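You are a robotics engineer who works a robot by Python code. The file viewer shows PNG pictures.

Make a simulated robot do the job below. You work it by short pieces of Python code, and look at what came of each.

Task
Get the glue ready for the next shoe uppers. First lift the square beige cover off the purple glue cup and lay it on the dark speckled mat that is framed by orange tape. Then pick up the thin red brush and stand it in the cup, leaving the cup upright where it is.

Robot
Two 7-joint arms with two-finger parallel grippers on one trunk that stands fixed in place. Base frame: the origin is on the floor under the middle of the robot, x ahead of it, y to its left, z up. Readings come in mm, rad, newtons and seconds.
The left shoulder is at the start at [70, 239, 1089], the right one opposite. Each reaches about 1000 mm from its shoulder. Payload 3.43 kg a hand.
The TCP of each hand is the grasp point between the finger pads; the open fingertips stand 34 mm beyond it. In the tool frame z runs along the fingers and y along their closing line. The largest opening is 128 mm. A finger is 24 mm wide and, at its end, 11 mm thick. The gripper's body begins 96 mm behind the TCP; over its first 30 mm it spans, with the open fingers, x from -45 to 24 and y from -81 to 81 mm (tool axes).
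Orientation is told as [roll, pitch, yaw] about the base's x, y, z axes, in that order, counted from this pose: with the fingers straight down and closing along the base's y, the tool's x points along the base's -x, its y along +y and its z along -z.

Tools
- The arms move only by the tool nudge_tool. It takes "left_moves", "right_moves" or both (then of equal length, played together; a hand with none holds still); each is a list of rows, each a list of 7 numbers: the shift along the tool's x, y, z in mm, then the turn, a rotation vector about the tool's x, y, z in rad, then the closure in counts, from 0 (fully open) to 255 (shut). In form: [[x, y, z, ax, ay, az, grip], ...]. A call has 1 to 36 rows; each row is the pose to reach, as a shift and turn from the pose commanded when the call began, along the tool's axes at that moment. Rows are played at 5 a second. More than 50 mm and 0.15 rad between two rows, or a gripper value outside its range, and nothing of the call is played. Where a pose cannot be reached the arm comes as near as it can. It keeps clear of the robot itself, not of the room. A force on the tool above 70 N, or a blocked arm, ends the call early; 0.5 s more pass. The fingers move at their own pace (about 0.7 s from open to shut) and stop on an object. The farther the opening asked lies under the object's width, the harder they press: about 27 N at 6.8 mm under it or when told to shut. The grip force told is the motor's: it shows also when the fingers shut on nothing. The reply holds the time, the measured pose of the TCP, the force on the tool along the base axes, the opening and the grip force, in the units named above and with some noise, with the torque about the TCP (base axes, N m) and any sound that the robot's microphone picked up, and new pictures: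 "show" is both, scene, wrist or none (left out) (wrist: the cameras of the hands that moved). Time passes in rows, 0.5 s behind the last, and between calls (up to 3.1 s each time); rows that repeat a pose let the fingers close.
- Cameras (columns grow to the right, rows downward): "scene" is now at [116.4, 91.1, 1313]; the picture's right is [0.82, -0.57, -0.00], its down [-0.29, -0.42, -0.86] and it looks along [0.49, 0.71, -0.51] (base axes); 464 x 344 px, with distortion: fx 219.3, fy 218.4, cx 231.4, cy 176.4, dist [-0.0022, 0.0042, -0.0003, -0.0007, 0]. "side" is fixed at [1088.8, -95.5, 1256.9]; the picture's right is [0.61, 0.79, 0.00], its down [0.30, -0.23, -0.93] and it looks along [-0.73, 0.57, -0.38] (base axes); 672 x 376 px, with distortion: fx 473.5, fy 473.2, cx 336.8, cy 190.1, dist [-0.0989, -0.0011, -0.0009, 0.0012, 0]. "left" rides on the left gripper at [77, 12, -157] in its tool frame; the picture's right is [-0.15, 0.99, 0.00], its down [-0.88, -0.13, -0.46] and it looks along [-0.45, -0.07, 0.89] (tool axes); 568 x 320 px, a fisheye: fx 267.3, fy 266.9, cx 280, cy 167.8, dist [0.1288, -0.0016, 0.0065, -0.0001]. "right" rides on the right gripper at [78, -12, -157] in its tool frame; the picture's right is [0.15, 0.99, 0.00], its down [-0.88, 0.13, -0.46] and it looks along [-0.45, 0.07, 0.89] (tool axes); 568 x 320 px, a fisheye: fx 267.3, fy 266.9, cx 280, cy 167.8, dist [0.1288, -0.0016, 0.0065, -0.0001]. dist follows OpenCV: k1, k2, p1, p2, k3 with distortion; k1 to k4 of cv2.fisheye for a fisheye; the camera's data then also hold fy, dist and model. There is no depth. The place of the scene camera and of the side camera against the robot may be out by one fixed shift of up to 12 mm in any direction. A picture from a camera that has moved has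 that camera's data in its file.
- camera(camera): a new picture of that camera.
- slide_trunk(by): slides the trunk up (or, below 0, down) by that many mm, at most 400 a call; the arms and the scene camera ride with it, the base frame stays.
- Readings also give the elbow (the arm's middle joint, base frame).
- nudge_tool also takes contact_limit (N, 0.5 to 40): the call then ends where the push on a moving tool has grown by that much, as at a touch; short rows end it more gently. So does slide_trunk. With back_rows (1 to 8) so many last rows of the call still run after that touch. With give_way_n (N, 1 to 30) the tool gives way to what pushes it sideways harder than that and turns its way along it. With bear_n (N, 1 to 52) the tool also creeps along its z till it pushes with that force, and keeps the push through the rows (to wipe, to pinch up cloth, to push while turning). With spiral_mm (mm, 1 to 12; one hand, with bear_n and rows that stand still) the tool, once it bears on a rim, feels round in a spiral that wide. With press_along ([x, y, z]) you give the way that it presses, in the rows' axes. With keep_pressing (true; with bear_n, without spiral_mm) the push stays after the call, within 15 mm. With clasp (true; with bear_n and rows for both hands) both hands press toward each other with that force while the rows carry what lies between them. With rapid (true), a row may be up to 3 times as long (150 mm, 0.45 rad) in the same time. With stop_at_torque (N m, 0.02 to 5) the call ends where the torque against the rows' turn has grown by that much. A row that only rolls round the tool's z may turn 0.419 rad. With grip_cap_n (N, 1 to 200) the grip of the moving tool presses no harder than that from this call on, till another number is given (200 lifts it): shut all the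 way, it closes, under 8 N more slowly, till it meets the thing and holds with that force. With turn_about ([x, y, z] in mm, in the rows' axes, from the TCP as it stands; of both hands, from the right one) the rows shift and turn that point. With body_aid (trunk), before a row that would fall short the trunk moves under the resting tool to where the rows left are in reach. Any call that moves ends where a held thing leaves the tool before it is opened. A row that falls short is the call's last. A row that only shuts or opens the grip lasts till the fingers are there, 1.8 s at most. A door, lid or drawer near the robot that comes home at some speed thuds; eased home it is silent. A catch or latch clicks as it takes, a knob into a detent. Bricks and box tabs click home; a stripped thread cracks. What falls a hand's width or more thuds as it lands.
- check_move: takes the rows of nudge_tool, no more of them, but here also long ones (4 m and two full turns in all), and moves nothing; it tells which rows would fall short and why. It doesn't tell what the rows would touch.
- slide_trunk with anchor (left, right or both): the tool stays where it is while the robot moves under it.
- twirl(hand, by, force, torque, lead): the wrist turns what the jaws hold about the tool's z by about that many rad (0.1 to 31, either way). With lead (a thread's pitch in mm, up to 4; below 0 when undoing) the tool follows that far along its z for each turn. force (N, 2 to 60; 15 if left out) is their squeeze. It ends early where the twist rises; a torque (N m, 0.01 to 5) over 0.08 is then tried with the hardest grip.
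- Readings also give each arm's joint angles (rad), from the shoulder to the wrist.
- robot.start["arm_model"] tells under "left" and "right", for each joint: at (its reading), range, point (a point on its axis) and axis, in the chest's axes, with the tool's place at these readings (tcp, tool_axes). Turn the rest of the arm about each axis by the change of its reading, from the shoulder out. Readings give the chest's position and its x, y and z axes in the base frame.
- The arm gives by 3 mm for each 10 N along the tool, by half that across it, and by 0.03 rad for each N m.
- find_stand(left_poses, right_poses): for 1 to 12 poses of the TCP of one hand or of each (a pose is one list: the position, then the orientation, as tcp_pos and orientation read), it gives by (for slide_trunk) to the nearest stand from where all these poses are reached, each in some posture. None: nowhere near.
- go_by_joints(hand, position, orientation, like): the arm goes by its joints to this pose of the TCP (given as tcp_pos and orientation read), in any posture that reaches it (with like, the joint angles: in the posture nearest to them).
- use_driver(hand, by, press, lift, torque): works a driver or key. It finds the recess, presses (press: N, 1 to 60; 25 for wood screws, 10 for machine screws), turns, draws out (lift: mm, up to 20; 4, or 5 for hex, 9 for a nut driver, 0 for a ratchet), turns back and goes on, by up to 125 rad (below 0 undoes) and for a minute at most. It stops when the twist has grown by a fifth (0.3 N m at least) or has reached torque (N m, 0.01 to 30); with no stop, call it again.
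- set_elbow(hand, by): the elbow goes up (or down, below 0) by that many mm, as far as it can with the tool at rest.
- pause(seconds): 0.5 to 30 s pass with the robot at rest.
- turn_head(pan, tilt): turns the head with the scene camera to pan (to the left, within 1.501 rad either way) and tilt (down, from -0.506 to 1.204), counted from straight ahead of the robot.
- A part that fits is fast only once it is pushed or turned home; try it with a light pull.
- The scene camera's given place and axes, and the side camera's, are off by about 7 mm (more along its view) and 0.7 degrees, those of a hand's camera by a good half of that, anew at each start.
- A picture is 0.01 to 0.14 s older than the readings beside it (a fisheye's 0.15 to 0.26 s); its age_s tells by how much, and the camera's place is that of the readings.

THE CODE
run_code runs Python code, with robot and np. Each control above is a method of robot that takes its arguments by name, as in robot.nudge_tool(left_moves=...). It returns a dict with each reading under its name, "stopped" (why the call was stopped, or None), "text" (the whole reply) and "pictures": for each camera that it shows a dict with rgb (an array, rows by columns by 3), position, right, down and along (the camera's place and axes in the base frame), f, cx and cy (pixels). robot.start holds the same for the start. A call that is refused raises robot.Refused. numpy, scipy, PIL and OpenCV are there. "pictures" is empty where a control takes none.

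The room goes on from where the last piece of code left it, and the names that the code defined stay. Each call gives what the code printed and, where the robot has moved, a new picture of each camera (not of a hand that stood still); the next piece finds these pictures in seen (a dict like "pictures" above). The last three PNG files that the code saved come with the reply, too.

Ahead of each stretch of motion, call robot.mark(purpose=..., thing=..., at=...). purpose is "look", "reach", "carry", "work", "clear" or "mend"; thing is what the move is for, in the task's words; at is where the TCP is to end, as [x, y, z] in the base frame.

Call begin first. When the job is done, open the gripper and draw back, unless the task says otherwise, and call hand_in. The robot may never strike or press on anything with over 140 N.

Request:
begin()

```text
The code runs in /workdir/runs/start0.
time_s: 0.0
left_tcp_pos: [418.5, 603.7, 1021.2]
left_orientation: [0.001, -0.001, 0.002]
left_wrist_force: [-1.0, -0.3, 0.5]
left_ft_torque: [0.01, 0.0, 0.0]
left_grip_width: 128.3
left_gripper_force: 0.0
left_joint angles: [0.155, 1.859, 0.021, 1.815, 1.89, -1.67, 0.243]
left_elbow: [81.5, 646.9, 1216.7]
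right_tcp_pos: [580.3, 37.1, 1013.3]
right_orientation: [-0.001, 0.002, 0.0]
right_wrist_force: [0.4, -0.5, -1.0]
right_ft_torque: [-0.01, 0.01, 0.03]
right_grip_width: 128.2
right_gripper_force: 0.0
right_joint angles: [1.658, 0.15, -1.244, 1.538, -1.492, 1.911, -1.728]
right_elbow: [496.7, -273.5, 1138.3]
trunk travel left (down, up): [-569.0, 371.0]
chest position: [3.1, 2.2, 1089.7]
chest axes: [[1.0, 0.0004, -0.0034], [-0.0004, 1.0, -0.0022], [0.0034, 0.0022, 1.0]]
head pan, tilt: [0.958, 0.529]
at 0 s; pictures: scene, right, left, side
```

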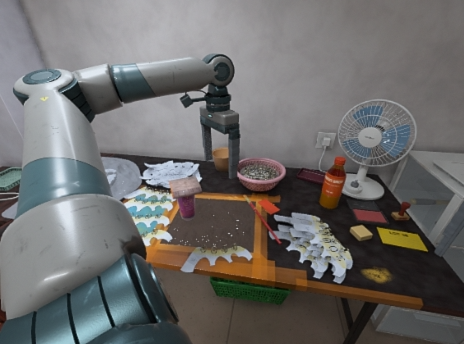

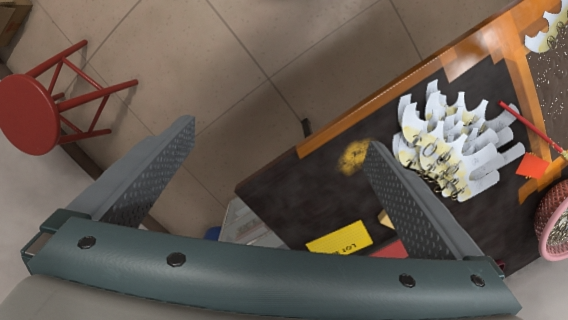

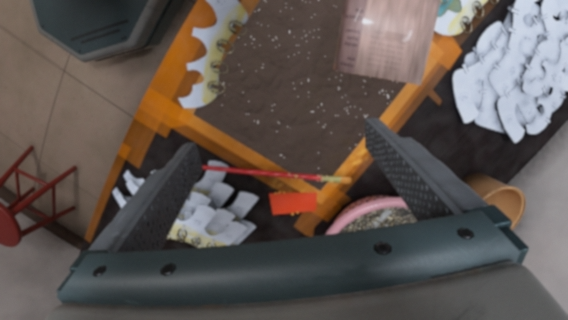

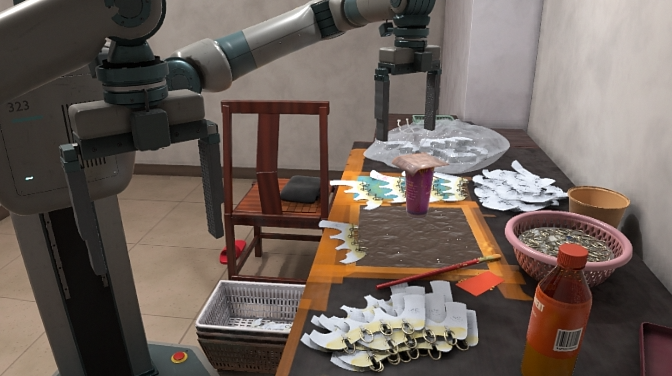

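```python
from PIL import Image
import cv2, pickle
P=robot.start['pictures']
for k,v in P.items():
    print(k,{a:(b if a!='rgb' else b.shape) for a,b in v.items()})
print(robot.start.keys())
print(robot.start['arm_model'])
def crop(p,box,s,name):
    im=Image.fromarray(np.array(p['rgb'],dtype=np.uint8)).crop(box)
    im=im.resize((im.width*s,im.height*s),Image.BICUBIC); im.save(name)
crop(P['scene'],(150,160,310,280),7,'a.png')
crop(P['side'],(330,130,530,310),6,'b.png')
crop(P['left'],(170,0,470,240),4,'c.png')
```

```text
scene {'position': array([ 116.4,   91.1, 1313. ]), 'right': array([ 0.8183, -0.5747, -0.0015]), 'down': array([-0.2932, -0.4152, -0.8612]), 'along': array([ 0.4944,  0.7052, -0.5082]), 'f': 219.3, 'cx': 231.4, 'cy': 176.4, 'fy': 218.4, 'dist': array([-0.0022,  0.0042, -0.0003, -0.0007,  0.    ]), 'model': 'radial', 'age_s': 0.053, 'rgb': (344, 464, 3)}
right {'position': array([ 503.9,   24.5, 1169.7]), 'right': array([-0.1471,  0.9891, -0.002 ]), 'down': array([0.8809, 0.1319, 0.4546]), 'along': array([ 0.4499,  0.065 , -0.8908]), 'f': 267.3, 'cx': 280.0, 'cy': 167.8, 'fy': 266.9, 'dist': array([ 1.288e-01, -1.600e-03,  6.500e-03, -1.000e-04]), 'model': 'fisheye', 'age_s': 0.216, 'rgb': (320, 568, 3)}
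left {'position': array([ 340.8,  614. , 1177.6]), 'right': array([ 1.463e-01,  9.893e-01, -5.000e-04]), 'down': array([ 0.8814, -0.13  ,  0.4542]), 'along': array([ 0.4492, -0.0669, -0.8909]), 'f': 267.3, 'cx': 280.0, 'cy': 167.8, 'fy': 266.9, 'dist': array([ 1.288e-01, -1.600e-03,  6.500e-03, -1.000e-04]), 'model': 'fisheye', 'age_s': 0.184, 'rgb': (320, 568, 3)}
side {'position': array([1088.8,  -95.5, 1256.9]), 'right': array([0.6138, 0.7895, 0.    ]), 'down': array([ 0.2986, -0.2321, -0.9257]), 'along': array([-0.7308,  0.5682, -0.3782]), 'f': 473.5, 'cx': 336.8, 'cy': 190.1, 'fy': 473.2, 'dist': array([-0.0989, -0.0011, -0.0009,  0.0012,  0.    ]), 'model': 'radial', 'age_s': 0.056, 'rgb': (376, 672, 3)}
dict_keys(['stopped', 'text', 'time_s', 'left_tcp_pos', 'left_orientation', 'left_wrist_force', 'left_ft_torque', 'left_grip_width', 'left_gripper_force', 'left_joint angles', 'left_elbow', 'right_tcp_pos', 'right_orientation', 'right_wrist_force', 'right_ft_torque', 'right_grip_width', 'right_gripper_force', 'right_joint angles', 'right_elbow', 'trunk travel left (down, up)', 'chest position', 'chest axes', 'head pan, tilt', 'pictures', 'arm_model'])
{'left': {'at': [0.15499, 1.85947, 0.02112, 1.81462, 1.89106, -1.67011, 0.2419], 'range': [[-1.15192, 2.96706], [-0.40143, 2.56563], [-2.56563, 2.56563], [0.03491, 2.51327], [-2.86234, 2.86234], [-2.00713, 2.00713], [-3.00197, 3.00197]], 'point': [[66.3, 160.9, 0.9], [66.3, 237.0, 1.1], [60.5, 360.1, 37.5], [79.2, 647.2, 128.3], [189.5, 651.9, 149.9], [410.6, 597.6, 173.7], [410.9, 597.8, 118.7]], 'axis': [[0.0, -1.0, -0.0022], [0.9875, -0.0003, 0.1578], [0.0449, -0.958, -0.2833], [0.172, 0.2868, -0.9424], [-0.9658, 0.2375, -0.104], [-0.2382, -0.9712, -0.005], [-0.006, -0.0037, 1.0]], 'slides': [False, False, False, False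, False, False, False], 'tcp': [412.0, 598.4, -62.3], 'tool_axes': [[-1.0, -0.0013, -0.006], [-0.0013, 1.0, 0.0037], [0.006, 0.0037, -1.0]]}, 'right': {'at': [1.65824, 0.15062, -1.2439, 1.53798, -1.49295, 1.91079, -1.72735], 'range': [[-1.15192, 2.96706], [-0.40143, 2.56563], [-2.56563, 2.56563], [0.03491, 2.51327], [-2.86234, 2.86234], [-2.00713, 2.00713], [-3.00197, 3.00197]], 'point': [[66.3, -165.7, 0.2], [66.3, -241.9, 0.0], [192.8, -261.2, 11.5], [491.8, -275.7, 49.3], [539.4, -181.4, 88.2], [572.5, 31.5, 165.4], [572.8, 31.7, 110.4]], 'axis': [[0.0, -1.0, -0.0022], [0.0907, 0.0022, -0.9959], [0.9846, -0.1502, 0.0894], [-0.1339, -0.3196, 0.938], [0.1447, 0.9301, 0.3376], [-0.9878, 0.1555, -0.0051], [0.0057, 0.0035, -1.0]], 'slides': [False, False, False, False, False, False, False], 'tcp': [573.8, 32.3, -70.6], 'tool_axes': [[-1.0, -0.0004, -0.0057], [-0.0004, 1.0, 0.0035], [0.0057, 0.0035, -1.0]]}}
at 0 s; pictures: a.png, b.png, c.png
```

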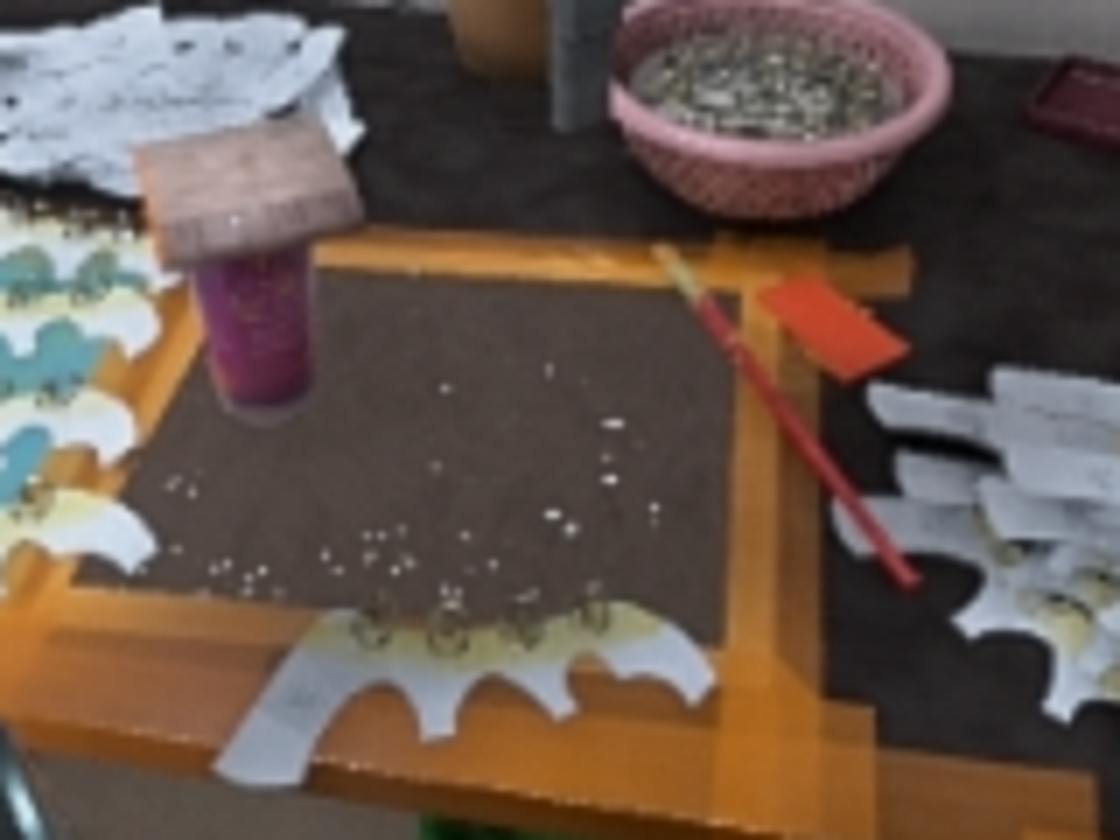

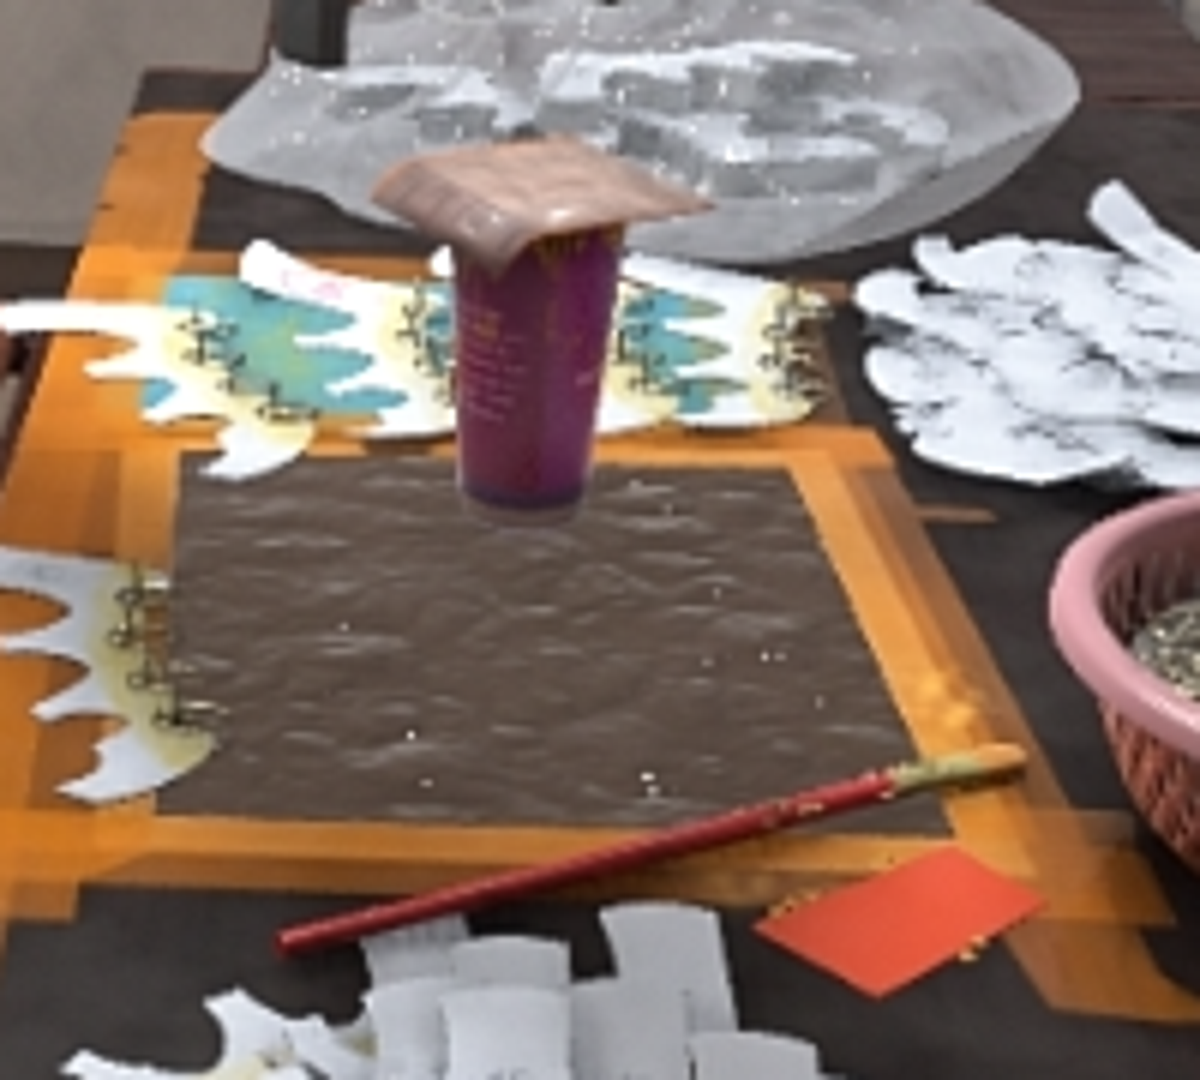

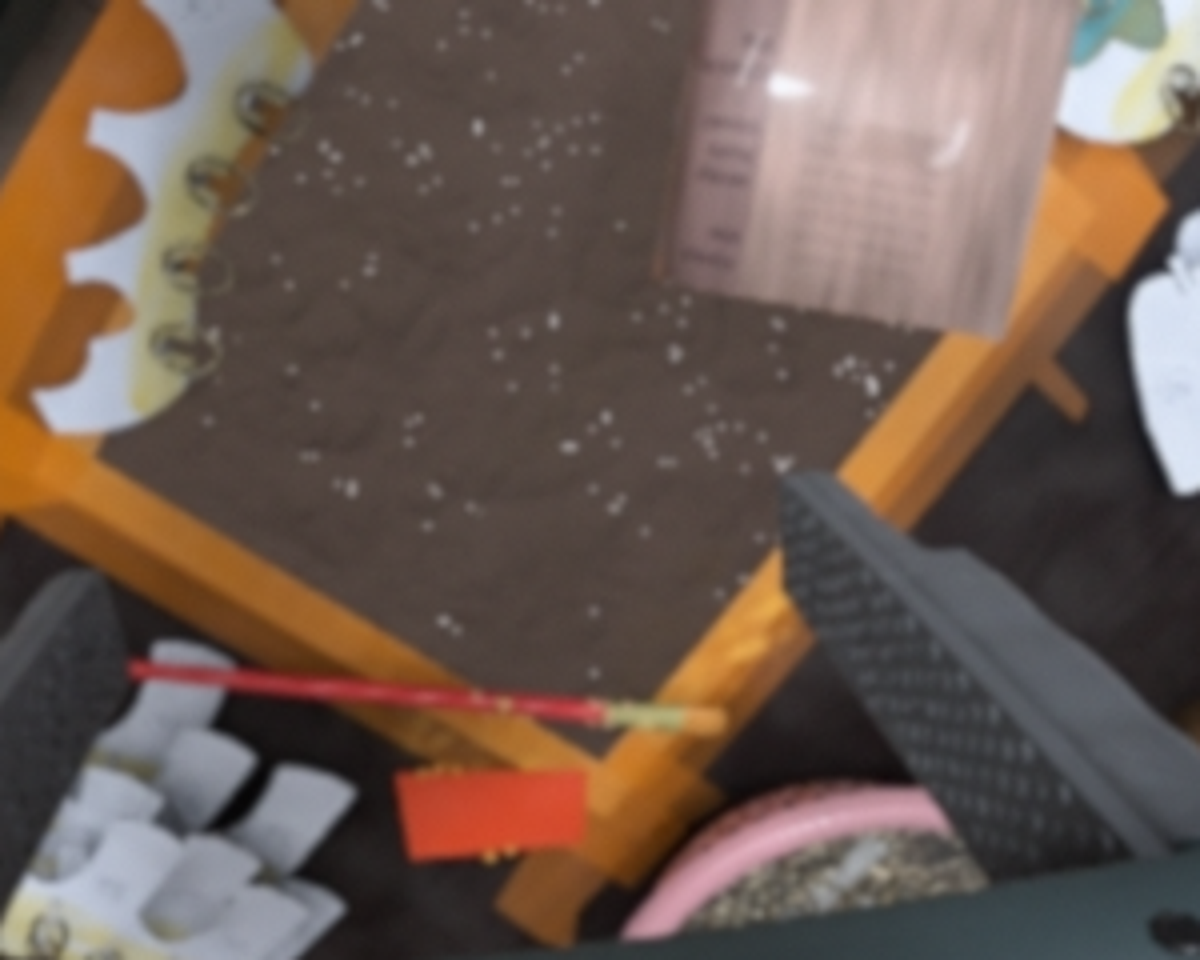

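```python
def avg(cam,n=6):
    ps=[robot.camera(camera=cam)['pictures'][cam] for _ in range(n)]
    p=dict(ps[-1]); p['rgb']=np.mean([q['rgb'].astype(float) for q in ps],0).round().astype(np.uint8)
    for k in ['position','right','down','along']: p[k]=np.mean([q[k] for q in ps],0)
    return p
def ray(p,uv):
    K=np.array([[p['f'],0,p['cx']],[0,p['fy'],p['cy']],[0,0,1.]])
    pt=np.array([[uv]],dtype=float)
    if p['model']=='fisheye': n=cv2.fisheye.undistortPoints(pt,K,np.array(p['dist'],float))[0,0]
    else: n=cv2.undistortPoints(pt,K,np.array(p['dist'],float))[0,0]
    d=n[0]*p['right']+n[1]*p['down']+p['along']
    return np.array(p['position'],float),d/np.linalg.norm(d)
def proj(p,X):
    X=np.atleast_2d(np.array(X,float))-p['position']
    c=np.stack([X@p['right'],X@p['down'],X@p['along']],1)
    K=np.array([[p['f'],0,p['cx']],[0,p['fy'],p['cy']],[0,0,1.]])
    if p['model']=='fisheye': u=cv2.fisheye.projectPoints(c[None],np.zeros(3),np.zeros(3),K,np.array(p['dist'],float))[0]
    else: u=cv2.projectPoints(c,np.zeros(3),np.zeros(3),K,np.array(p['dist'],float))[0]
    return u.reshape(-1,2)
def tri(obs):
    A=np.zeros((3,3));b=np.zeros(3);rs=[ray(p,uv) for p,uv in obs]
    for o,d in rs:
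        M=np.eye(3)-np.outer(d,d);A+=M;b+=M@o
    X=np.linalg.solve(A,b)
    return X,[round(float(np.linalg.norm(np.cross(X-o,d))),1) for o,d in rs]
def onz(p,uv,z):
    o,d=ray(p,uv); return o+d*(z-o[2])/d[2]
A0={c:avg(c) for c in ['scene','side','left','right']}
def cropg(p,box,s,name,pts=None):
    from PIL import ImageDraw
    im=Image.fromarray(np.array(p['rgb'],dtype=np.uint8)).crop(box)
    im=im.resize((im.width*s,im.height*s),Image.LANCZOS)
    d=ImageDraw.Draw(im)
    for x in range((box[0]+9)//10*10,box[2],10):
        X=(x-box[0]+.5)*s; d.line([X,0,X,8],fill='yellow'); d.text((X+2,8),str(x),fill='yellow')
    for y in range((box[1]+9)//10*10,box[3],10):
        Y=(y-box[1]+.5)*s; d.line([0,Y,8,Y],fill='yellow'); d.text((10,Y-4),str(y),fill='yellow')
    if pts is not None:
        for u in pts:
            X=(u[0]-box[0]+.5)*s;Y=(u[1]-box[1]+.5)*s; d.ellipse([X-2,Y-2,X+2,Y+2],fill='lime')
    im.save(name)
cropg(A0['side'],(380,140,460,225),12,'a.png')
cropg(A0['scene'],(160,168,215,228),16,'b.png')
cropg(A0['right'],(470,0,568,200),5,'c.png')
def U(box,s,x,y): return (box[0]+x/s-.5,box[1]+y/s-.5)
sc=lambda x,y:U((150,160),7,x,y); sd=lambda x,y:U((330,130),6,x,y); lf=lambda x,y:U((170,0),4,x,y)
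pts={'matFR':dict(scene=sc(741,293),side=sd(951,835),left=lf(603,757)),
'matNR':dict(side=sd(157,814),left=lf(98,457)),
'brush_end':dict(scene=sc(913,586),side=sd(277,943),left=lf(130,670)),
'brush_tip':dict(scene=sc(659,247),side=sd(1024,756),left=lf(726,720)),
'ferrule':dict(scene=sc(700,299),side=sd(892,783),left=lf(606,713)),
'card1':dict(scene=sc(755,297),side=sd(955,843),left=lf(586,771)),
'card2':dict(scene=sc(812,274),side=sd(1049,903),left=lf(585,843)),
'card3':dict(scene=sc(912,349),side=sd(877,998),left=lf(412,863)),
'card4':dict(scene=sc(846,384),side=sd(752,928),left=lf(395,773)),
'covA':dict(scene=sc(365,218),side=sd(497,274),left=lf(655,277)),
'covB':dict(scene=sc(320,115),side=sd(716,206),left=lf(1003,338)),
'covC':dict(scene=sc(133,152),side=sd(572,137)),
'covD':dict(scene=sc(163,268),side=sd(371,196)),
}
for k,o in pts.items():
    X,r=tri([(A0[c],uv) for c,uv in o.items()]); print(k,X.round(1),r)
```

```text
matFR [625.9 651.2 743.4] [6.7, 4.8, 8.8]
matNR [439.3 454.2 741.5] [3.9, 3.9]
brush_end [540.  429.2 745.4] [9.8, 5.9, 9.7]
brush_tip [612.1 712.4 746.8] [5.5, 4.8, 8.8]
ferrule [597.3 654.5 749.8] [5.6, 5.0, 8.2]
card1 [631.3 643.3 744.7] [5.6, 6.6, 8.4]
card2 [673.7 638.6 745.1] [5.9, 4.7, 8.1]
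card3 [671.2 550.6 745.7] [5.2, 4.2, 7.0]
card4 [619.3 551.7 744.1] [5.8, 5.6, 8.6]
covA [388.  667.3 879.7] [6.9, 3.3, 8.1]
covB [412.6 763.8 889.3] [5.7, 3.5, 7.5]
covC [320.4 784.4 890.6] [1.6, 1.6]
covD [297.4 690.4 879.1] [0.1, 0.1]
at 0 s; pictures: a.png, b.png, c.png
```

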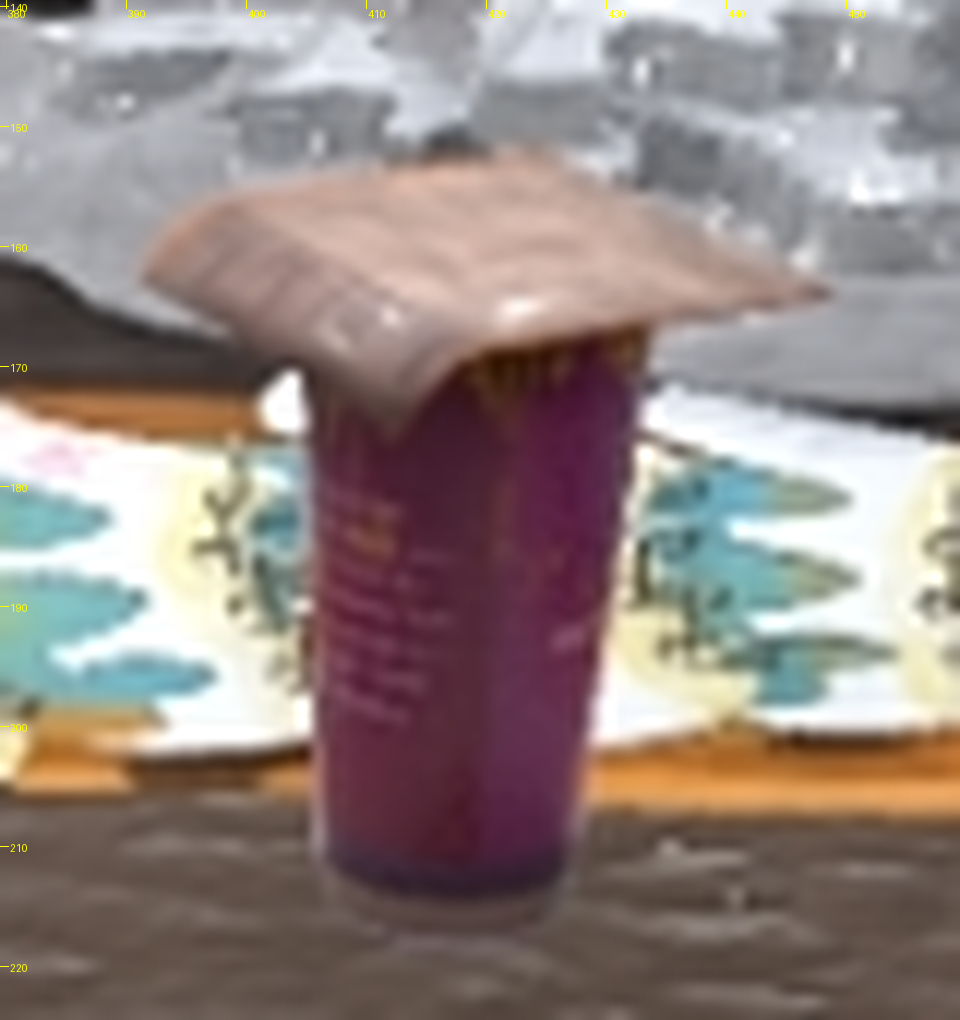

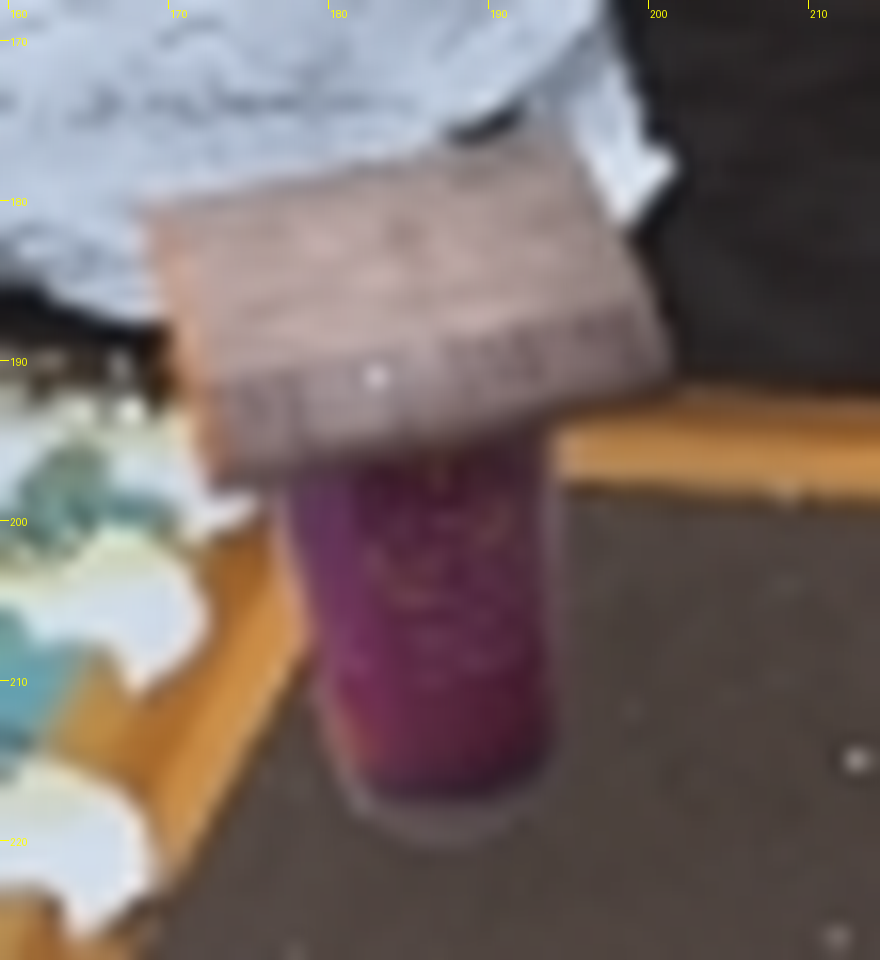

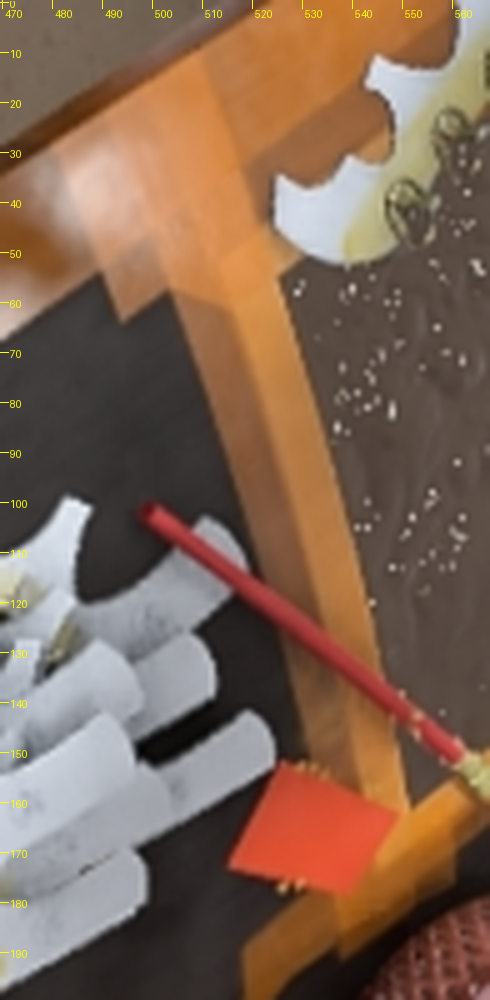

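```python
from scipy.spatial.transform import Rotation as Rot
R0=np.diag([-1.,1,-1])
def Rof(o): return Rot.from_euler('xyz',o).as_matrix()@R0
def oof(R): return Rot.from_matrix(R@R0).as_euler('xyz')
def tips(st,h):
    p=np.array(st[h+'_tcp_pos']);R=Rof(st[h+'_orientation']);w=st[h+'_grip_width']/2
    return np.array([p+R@np.array([x,s*(w+t),34]) for s in(-1,1) for x in(-12,12) for t in(0,11)])
S=robot.start
cropg(A0['side'],(360,50,460,150),10,'a.png',proj(A0['side'],tips(S,'left')))
cropg(A0['scene'],(190,120,260,190),14,'b.png',proj(A0['scene'],tips(S,'left')))
cropg(A0['side'],(70,180,240,300),7,'c.png',proj(A0['side'],tips(S,'right')))
print(proj(A0['side'],tips(S,'left')),proj(A0['scene'],tips(S,'left')),proj(A0['side'],tips(S,'right')),proj(A0['left'],tips(S,'left')),proj(A0['right'],tips(S,'right')))
```

```text
[[385.62169177 142.93090818]
 [381.58282234 143.90321972]
 [377.47581212 140.27713639]
 [373.45460806 141.21508743]
 [428.87752575 132.54937071]
 [432.28087938 131.7350599 ]
 [420.62754495 130.24805078]
 [424.02939332 129.46025762]] [[231.36280153 177.17506613]
 [233.57078588 178.77009077]
 [224.48446353 179.66148383]
 [226.64901338 181.31841322]
 [209.07301895 161.07391803]
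 [207.41633797 159.87726039]
 [202.69012398 162.97884219]
 [201.07438927 161.74211048]] [[109.50293192 274.08420679]
 [ 99.36612044 277.21311585]
 [104.3003241  264.9175432 ]
 [ 94.46813147 267.85175163]
 [215.75053927 241.16383288]
 [223.87775439 238.63716898]
 [207.80619471 233.97027796]
 [215.76107054 231.5878796 ]] [[206.14972791 170.69831444]
 [193.65752165 172.41922273]
 [198.11798784 143.76809738]
 [185.15467369 145.84145164]
 [364.39544016 149.46727709]
 [377.82060802 147.71471641]
 [363.82368265 120.44263759]
 [377.88254845 118.73421855]] [[199.12617111 148.08568864]
 [185.63879625 146.32930098]
 [199.82396139 118.9532603 ]
 [185.69361181 117.23767249]
 [357.45059621 169.42444863]
 [369.91571838 171.16088878]
 [365.62876858 142.44771793]
 [378.56043755 144.54194466]]
at 0 s; pictures: a.png, b.png, c.png
```

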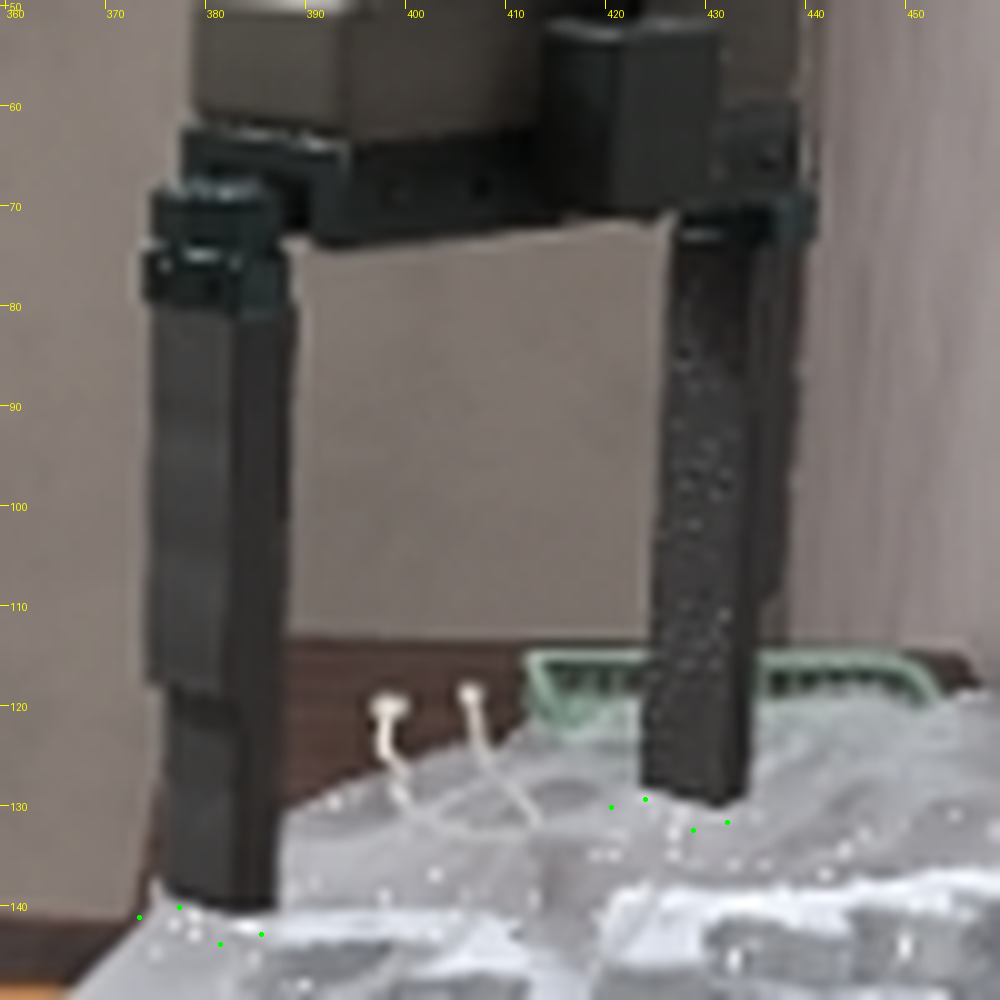

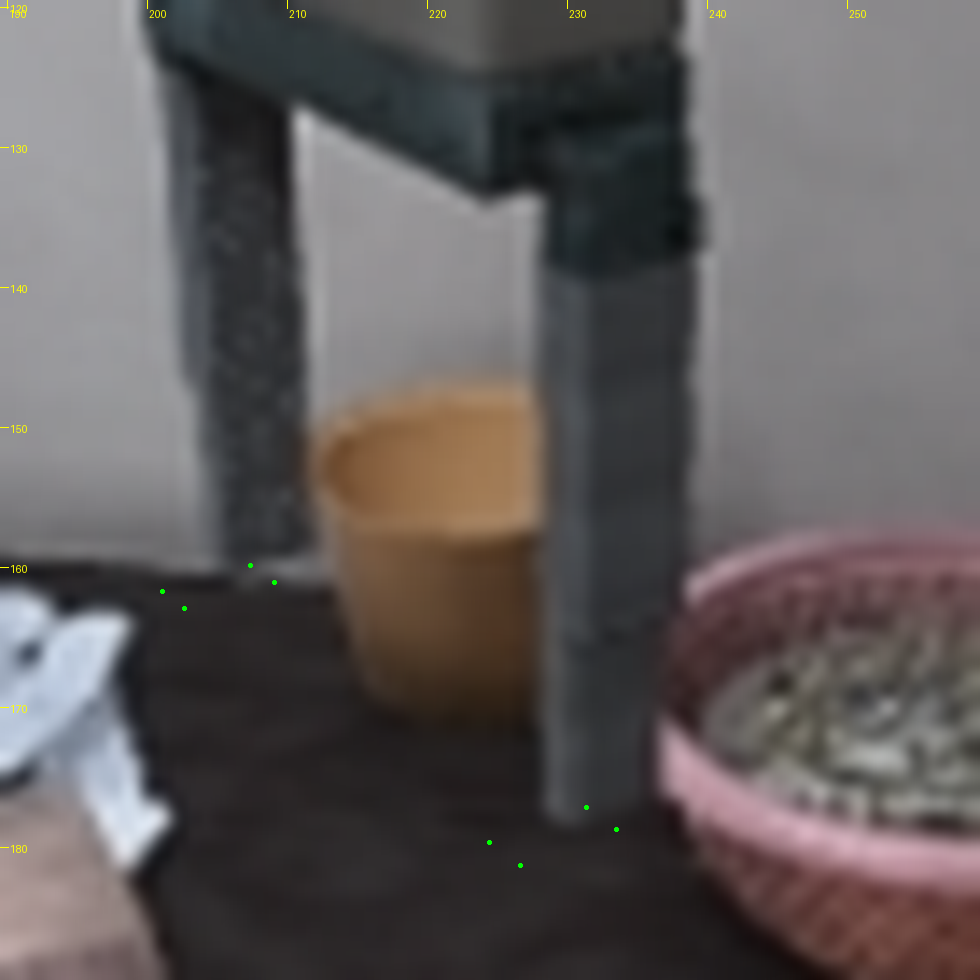

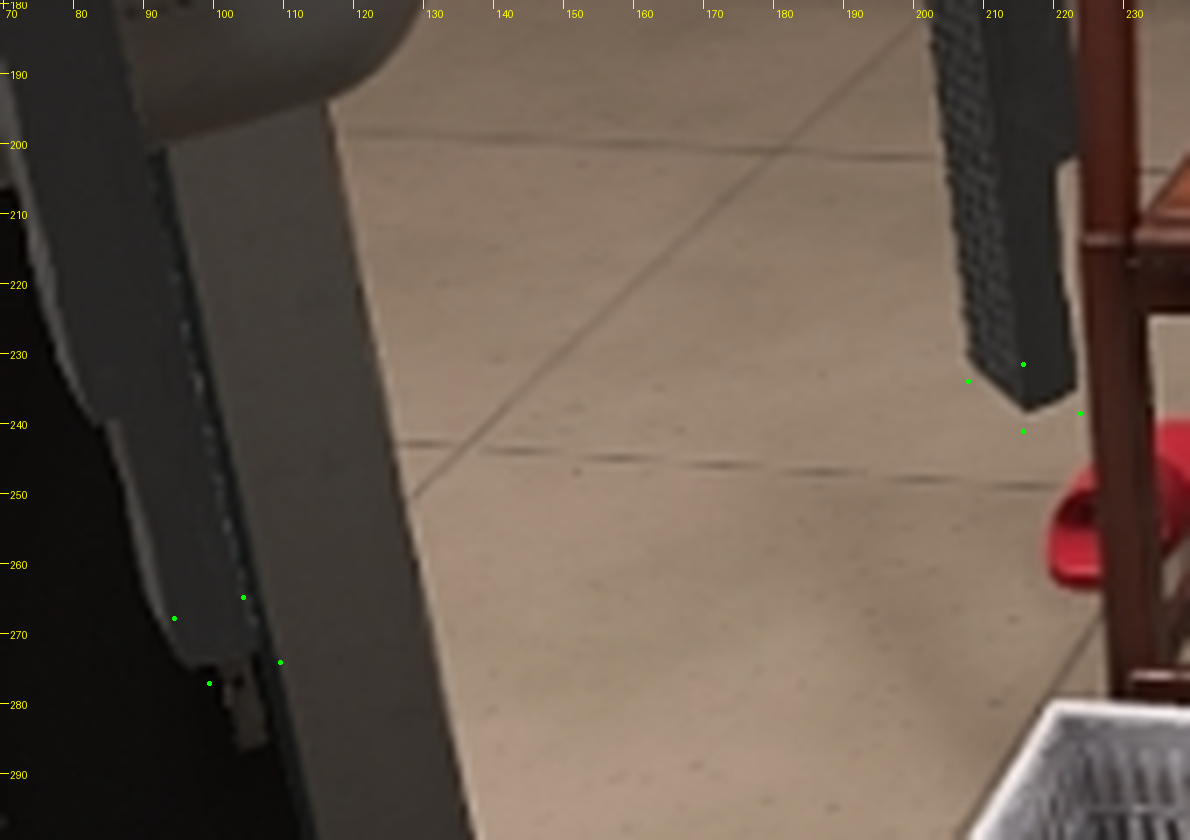

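```python
cropg(A0['left'],(170,100,400,225),6,'a.png',proj(A0['left'],tips(S,'left')))
cropg(A0['right'],(170,100,400,200),6,'b.png',proj(A0['right'],tips(S,'right')))
cropg(A0['side'],(340,235,520,305),8,'c.png')
```

```text
at 0 s; pictures: a.png, b.png, c.png
```

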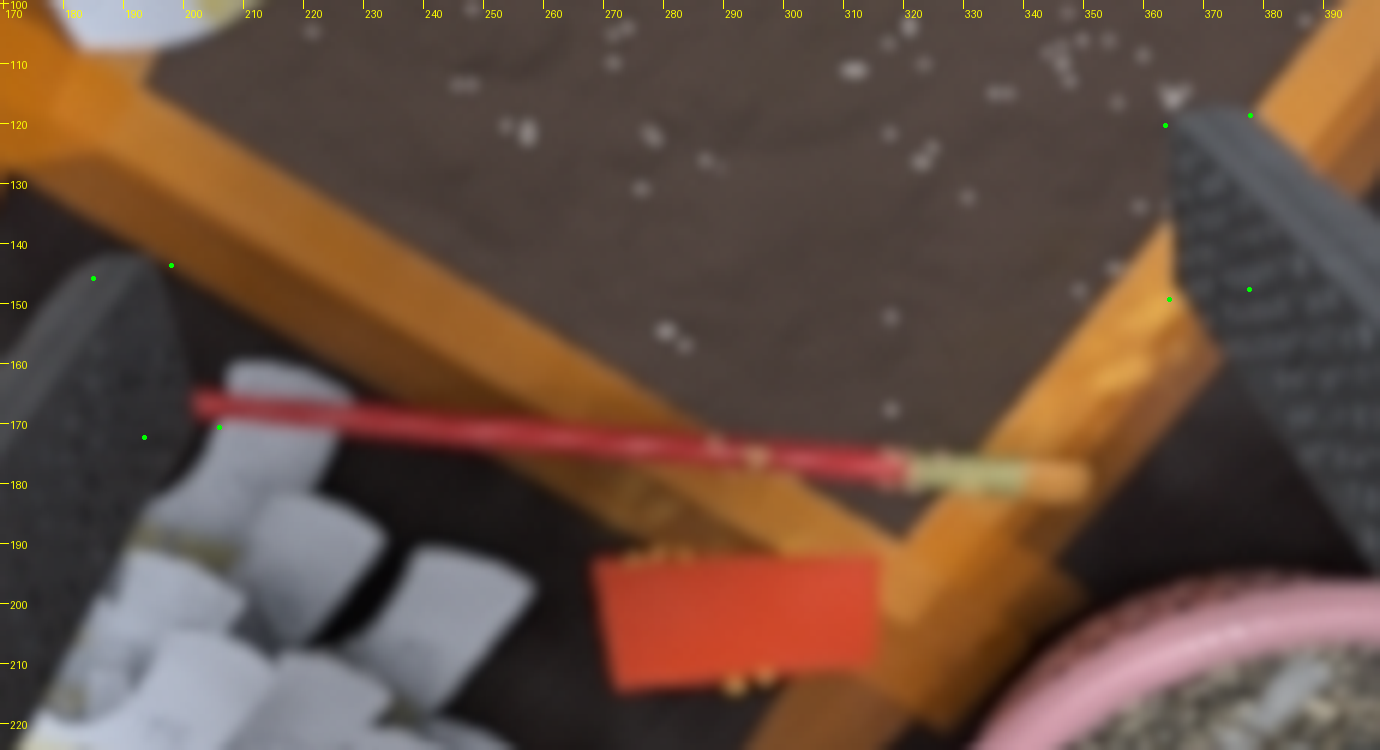

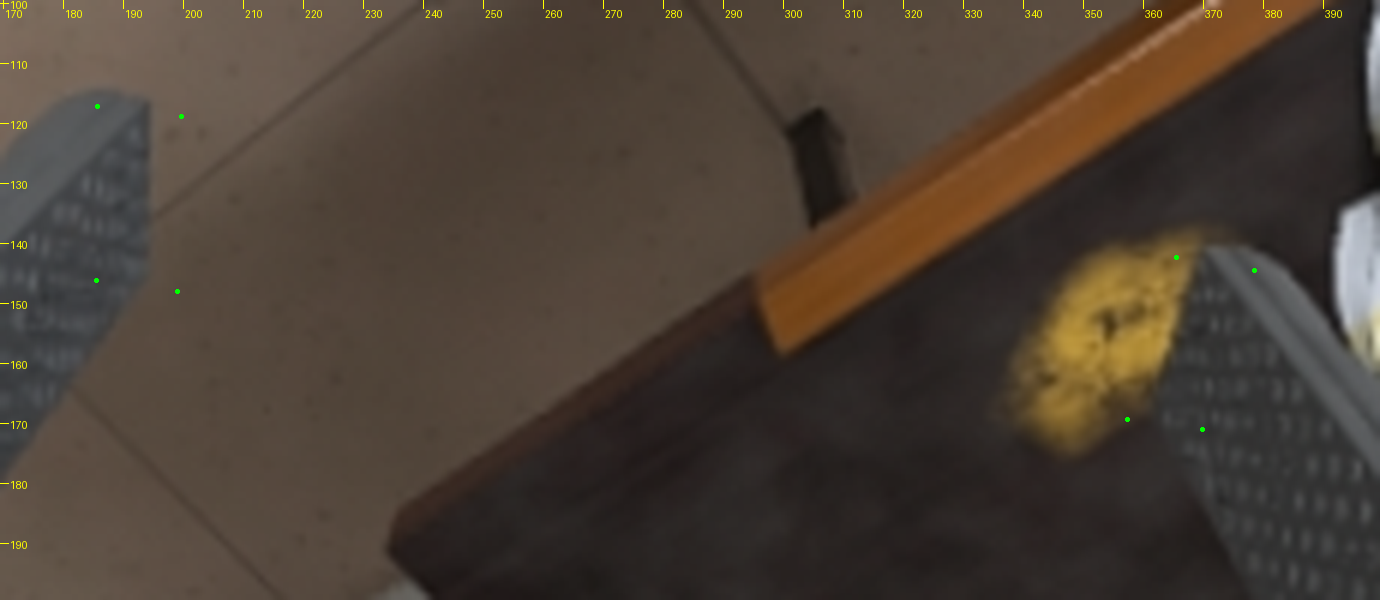

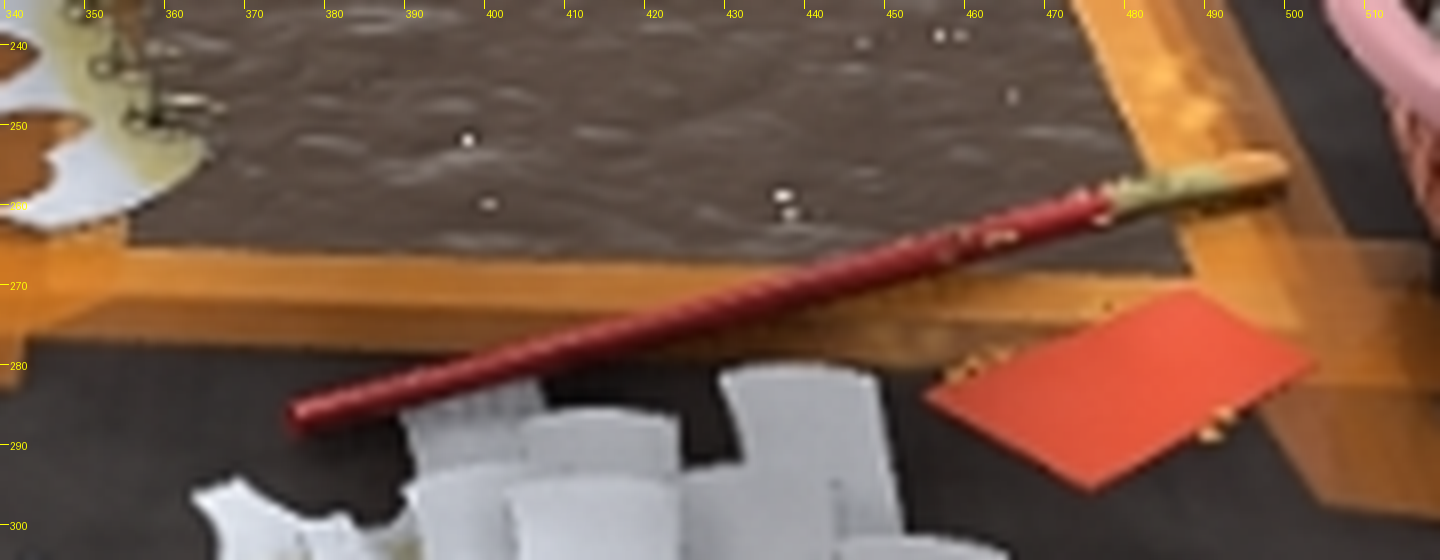

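```python
from scipy.optimize import least_squares
rt=lambda x,y:U((470,0),5,x,y)
pts['matFR']['right']=rt(412,810); pts['matNR']['right']=rt(278,277); pts['brush_end']['right']=rt(143,510); pts['ferrule']['right']=rt(464,763)
pts['card1']['right']=rt(398,814); pts['card2']['right']=rt(349,895); pts['card3']['right']=rt(228,866); pts['card4']['right']=rt(281,760)
pts['tapeC']=dict(right=rt(121,324),scene=sc(876,706),side=sd(77,920))
pts['tapeD']=dict(right=rt(171,290),scene=sc(823,700),side=sd(79,885))
pts['matNL']=dict(scene=sc(68,586),side=sd(181,451))
pts['tapeE']=dict(scene=sc(913,297),side=sd(1052,1008),left=lf(497,906))
OBS=[(k,c,A0[c],uv) for k,o in pts.items() for c,uv in o.items()]
TL=tips(S,'left');TR=tips(S,'right')
ANC=[('side',A0['side'],S,'left',4,(431.5,130.2)),('side',A0['side'],S,'left',6,(423.3,127.9)),('side',A0['side'],S,'left',0,(387.4,140.3)),
('side',A0['side'],S,'right',4,(216.3,238.3)),('side',A0['side'],S,'right',6,(208,231)),('side',A0['side'],S,'right',0,(106.5,272)),
('scene',A0['scene'],S,'left',2,(228.2,177.3)),('scene',A0['scene'],S,'left',6,(205.5,160.6)),('scene',A0['scene'],S,'left',4,(212,158.8)),
('left',A0['left'],S,'left',6,(364.8,118)),('left',A0['left'],S,'left',4,(365.3,147.5)),('left',A0['left'],S,'left',2,(194.3,141.7)),('left',A0['left'],S,'left',0,(202.3,168)),
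('right',A0['right'],S,'right',2,(194.6,115.5)),('right',A0['right'],S,'right',0,(194.3,145)),('right',A0['right'],S,'right',6,(369.3,140)),('right',A0['right'],S,'right',4,(361,167))]
cams=['scene','side','left','right']
def corr(p,c6):
    M=np.stack([p['right'],p['down'],p['along']],1)
    q=dict(p); q['position']=p['position']+M@c6[:3]
    M2=M@Rot.from_rotvec(c6[3:]).as_matrix()
    q['right'],q['down'],q['along']=M2.T
    return q
flat=['matFR','matNR','matNL','tapeC','tapeD','tapeE']
def BA():
    global C,X,ZT
    names=sorted(set(o[0] for o in OBS))
    X0=np.array([tri([(o[2],o[3]) for o in OBS if o[0]==k])[0] for k in names])
    def res(v):
        C={c:v[6*i:6*i+6]*np.array([1,1,1,.001,.001,.001]) for i,c in enumerate(cams)}
        zt=v[24];dw=v[25];X=dict(zip(names,v[26:].reshape(-1,3)));r=[]
        for k,c,p,uv in OBS: r+=list((proj(corr(p,C[c]),X[k])[0]-uv)/.6)
        for c,p,st,h,i,uv in ANC:
            s2=dict(st); s2[h+'_grip_width']=st[h+'_grip_width']+dw
            r+=list((proj(corr(p,C[c]),tips(s2,h)[i])[0]-uv)/.7)
        for c in cams:
            s=(9,.012) if c in('scene','side') else (3,.006)
            r+=list(C[c][:3]/s[0])+list(C[c][3:]/s[1])
        for k in flat: r.append((X[k][2]-zt)/.7)
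        r.append(dw/4)
        return np.array(r)
    s=least_squares(res,np.r_[np.zeros(24),742,0,X0.ravel()],loss='soft_l1')
    v=s.x; sd_=np.sqrt(np.diag(np.linalg.inv(s.jac.T@s.jac)))
    C={c:v[6*i:6*i+6]*np.array([1,1,1,.001,.001,.001]) for i,c in enumerate(cams)}
    X=dict(zip(names,v[26:].reshape(-1,3)));ZT=v[24]
    print('cost',s.cost,len(s.fun),'zt',ZT,sd_[24],'dw',v[25])
    for c in cams: print(c,C[c].round(4))
    for i,k in enumerate(names): print(k,X[k].round(1),sd_[26+3*i:29+3*i].round(1),[(o[1],(proj(corr(o[2],C[o[1]]),X[k])[0]-o[3]).round(1).tolist()) for o in OBS if o[0]==k])
np.set_printoptions(suppress=True)
BA()
B0={c:corr(A0[c],C[c]) for c in cams}
```

```text
cost 36.69371053428636 175 zt 739.527519475684 1.2134108995821464 dw 2.6634078862772492
scene [-7.752   7.2672  4.8504  0.0008 -0.0037 -0.0015]
side [ 2.766   8.3719  8.4212  0.0055 -0.0069  0.0069]
left [ 0.717   1.8011  1.6516  0.0011  0.0024 -0.002 ]
right [ 2.1706 -0.17    6.2991 -0.0094 -0.0081  0.0019]
brush_end [533.2 424.2 745.9] [1.5 1.9 2. ] [('scene', [0.1, -0.0]), ('side', [0.5, 0.6]), ('left', [-9.5, -1.0]), ('right', [0.6, 0.4])]
brush_tip [606.4 713.2 742.2] [1.5 2.  1.8] [('scene', [0.3, 0.4]), ('side', [-0.2, -0.0]), ('left', [0.3, 0.1])]
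card1 [625.4 644.5 740.7] [1.6 1.9 1.8] [('scene', [0.1, -0.2]), ('side', [-0.8, 0.5]), ('left', [0.3, 0.0]), ('right', [0.3, 0.3])]
card2 [667.5 640.2 740.8] [1.5 1.8 1.7] [('scene', [0.1, 0.1]), ('side', [0.0, -0.0]), ('left', [-0.1, -0.2]), ('right', [0.1, 0.2])]
card3 [664.9 552.7 741.6] [1.6 1.7 1.7] [('scene', [0.1, 0.0]), ('side', [0.0, -0.3]), ('left', [-0.0, -0.8]), ('right', [-0.3, 0.6])]
card4 [613.7 553.6 740.3] [1.4 1.8 1.6] [('scene', [0.1, -0.0]), ('side', [-0.6, -0.1]), ('left', [0.5, 0.2]), ('right', [-0.2, 0.1])]
covA [382.8 668.6 871.9] [0.9 1.  2.2] [('scene', [0.0, 1.6]), ('side', [0.3, -0.4]), ('left', [-0.0, -0.0])]
covB [407.5 766.1 884.1] [1.  1.7 1.8] [('scene', [-0.2, -0.3]), ('side', [0.2, 0.0]), ('left', [-0.2, -0.1])]
covC [310.6 787.  884.4] [2.2 3.  2.2] [('scene', [-0.1, -0.4]), ('side', [-0.1, 0.2])]
covD [287.7 692.4 873. ] [2.  2.6 2. ] [('scene', [0.0, 0.2]), ('side', [0.1, -0.1])]
ferrule [591.8 655.9 746.8] [1.5 1.8 1.8] [('scene', [0.2, -0.2]), ('side', [-0.0, -0.4]), ('left', [0.3, 0.3]), ('right', [-0.9, -1.1])]
matFR [620.4 652.7 739.4] [1.5 1.8 1.3] [('scene', [-0.1, 0.0]), ('side', [0.2, 0.1]), ('left', [-0.1, 0.5]), ('right', [0.2, -0.6])]
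matNL [207.3 659.2 739.5] [2.3 2.5 1.4] [('scene', [0.0, 0.0]), ('side', [0.0, -0.0])]
matNR [439.6 452.  739.5] [1.3 1.4 1.3] [('side', [-0.0, 0.1]), ('left', [-0.0, 0.1]), ('right', [0.2, -0.1])]
tapeC [474.2 389.4 739.6] [1.4 1.4 1.3] [('right', [-0.1, 0.1]), ('scene', [-0.3, -0.2]), ('side', [-0.2, 0.1])]
tapeD [457.5 404.5 739.6] [1.4 1.6 1.3] [('right', [-0.5, -0.1]), ('scene', [-0.1, -0.1]), ('side', [0.3, -0.3])]
tapeE [702.4 591.3 739.6] [1.7 1.9 1.3] [('scene', [-0.4, -0.1]), ('side', [0.1, 0.1]), ('left', [-0.2, -0.1])]
at 0 s; pictures: none, as the robot has not moved
```

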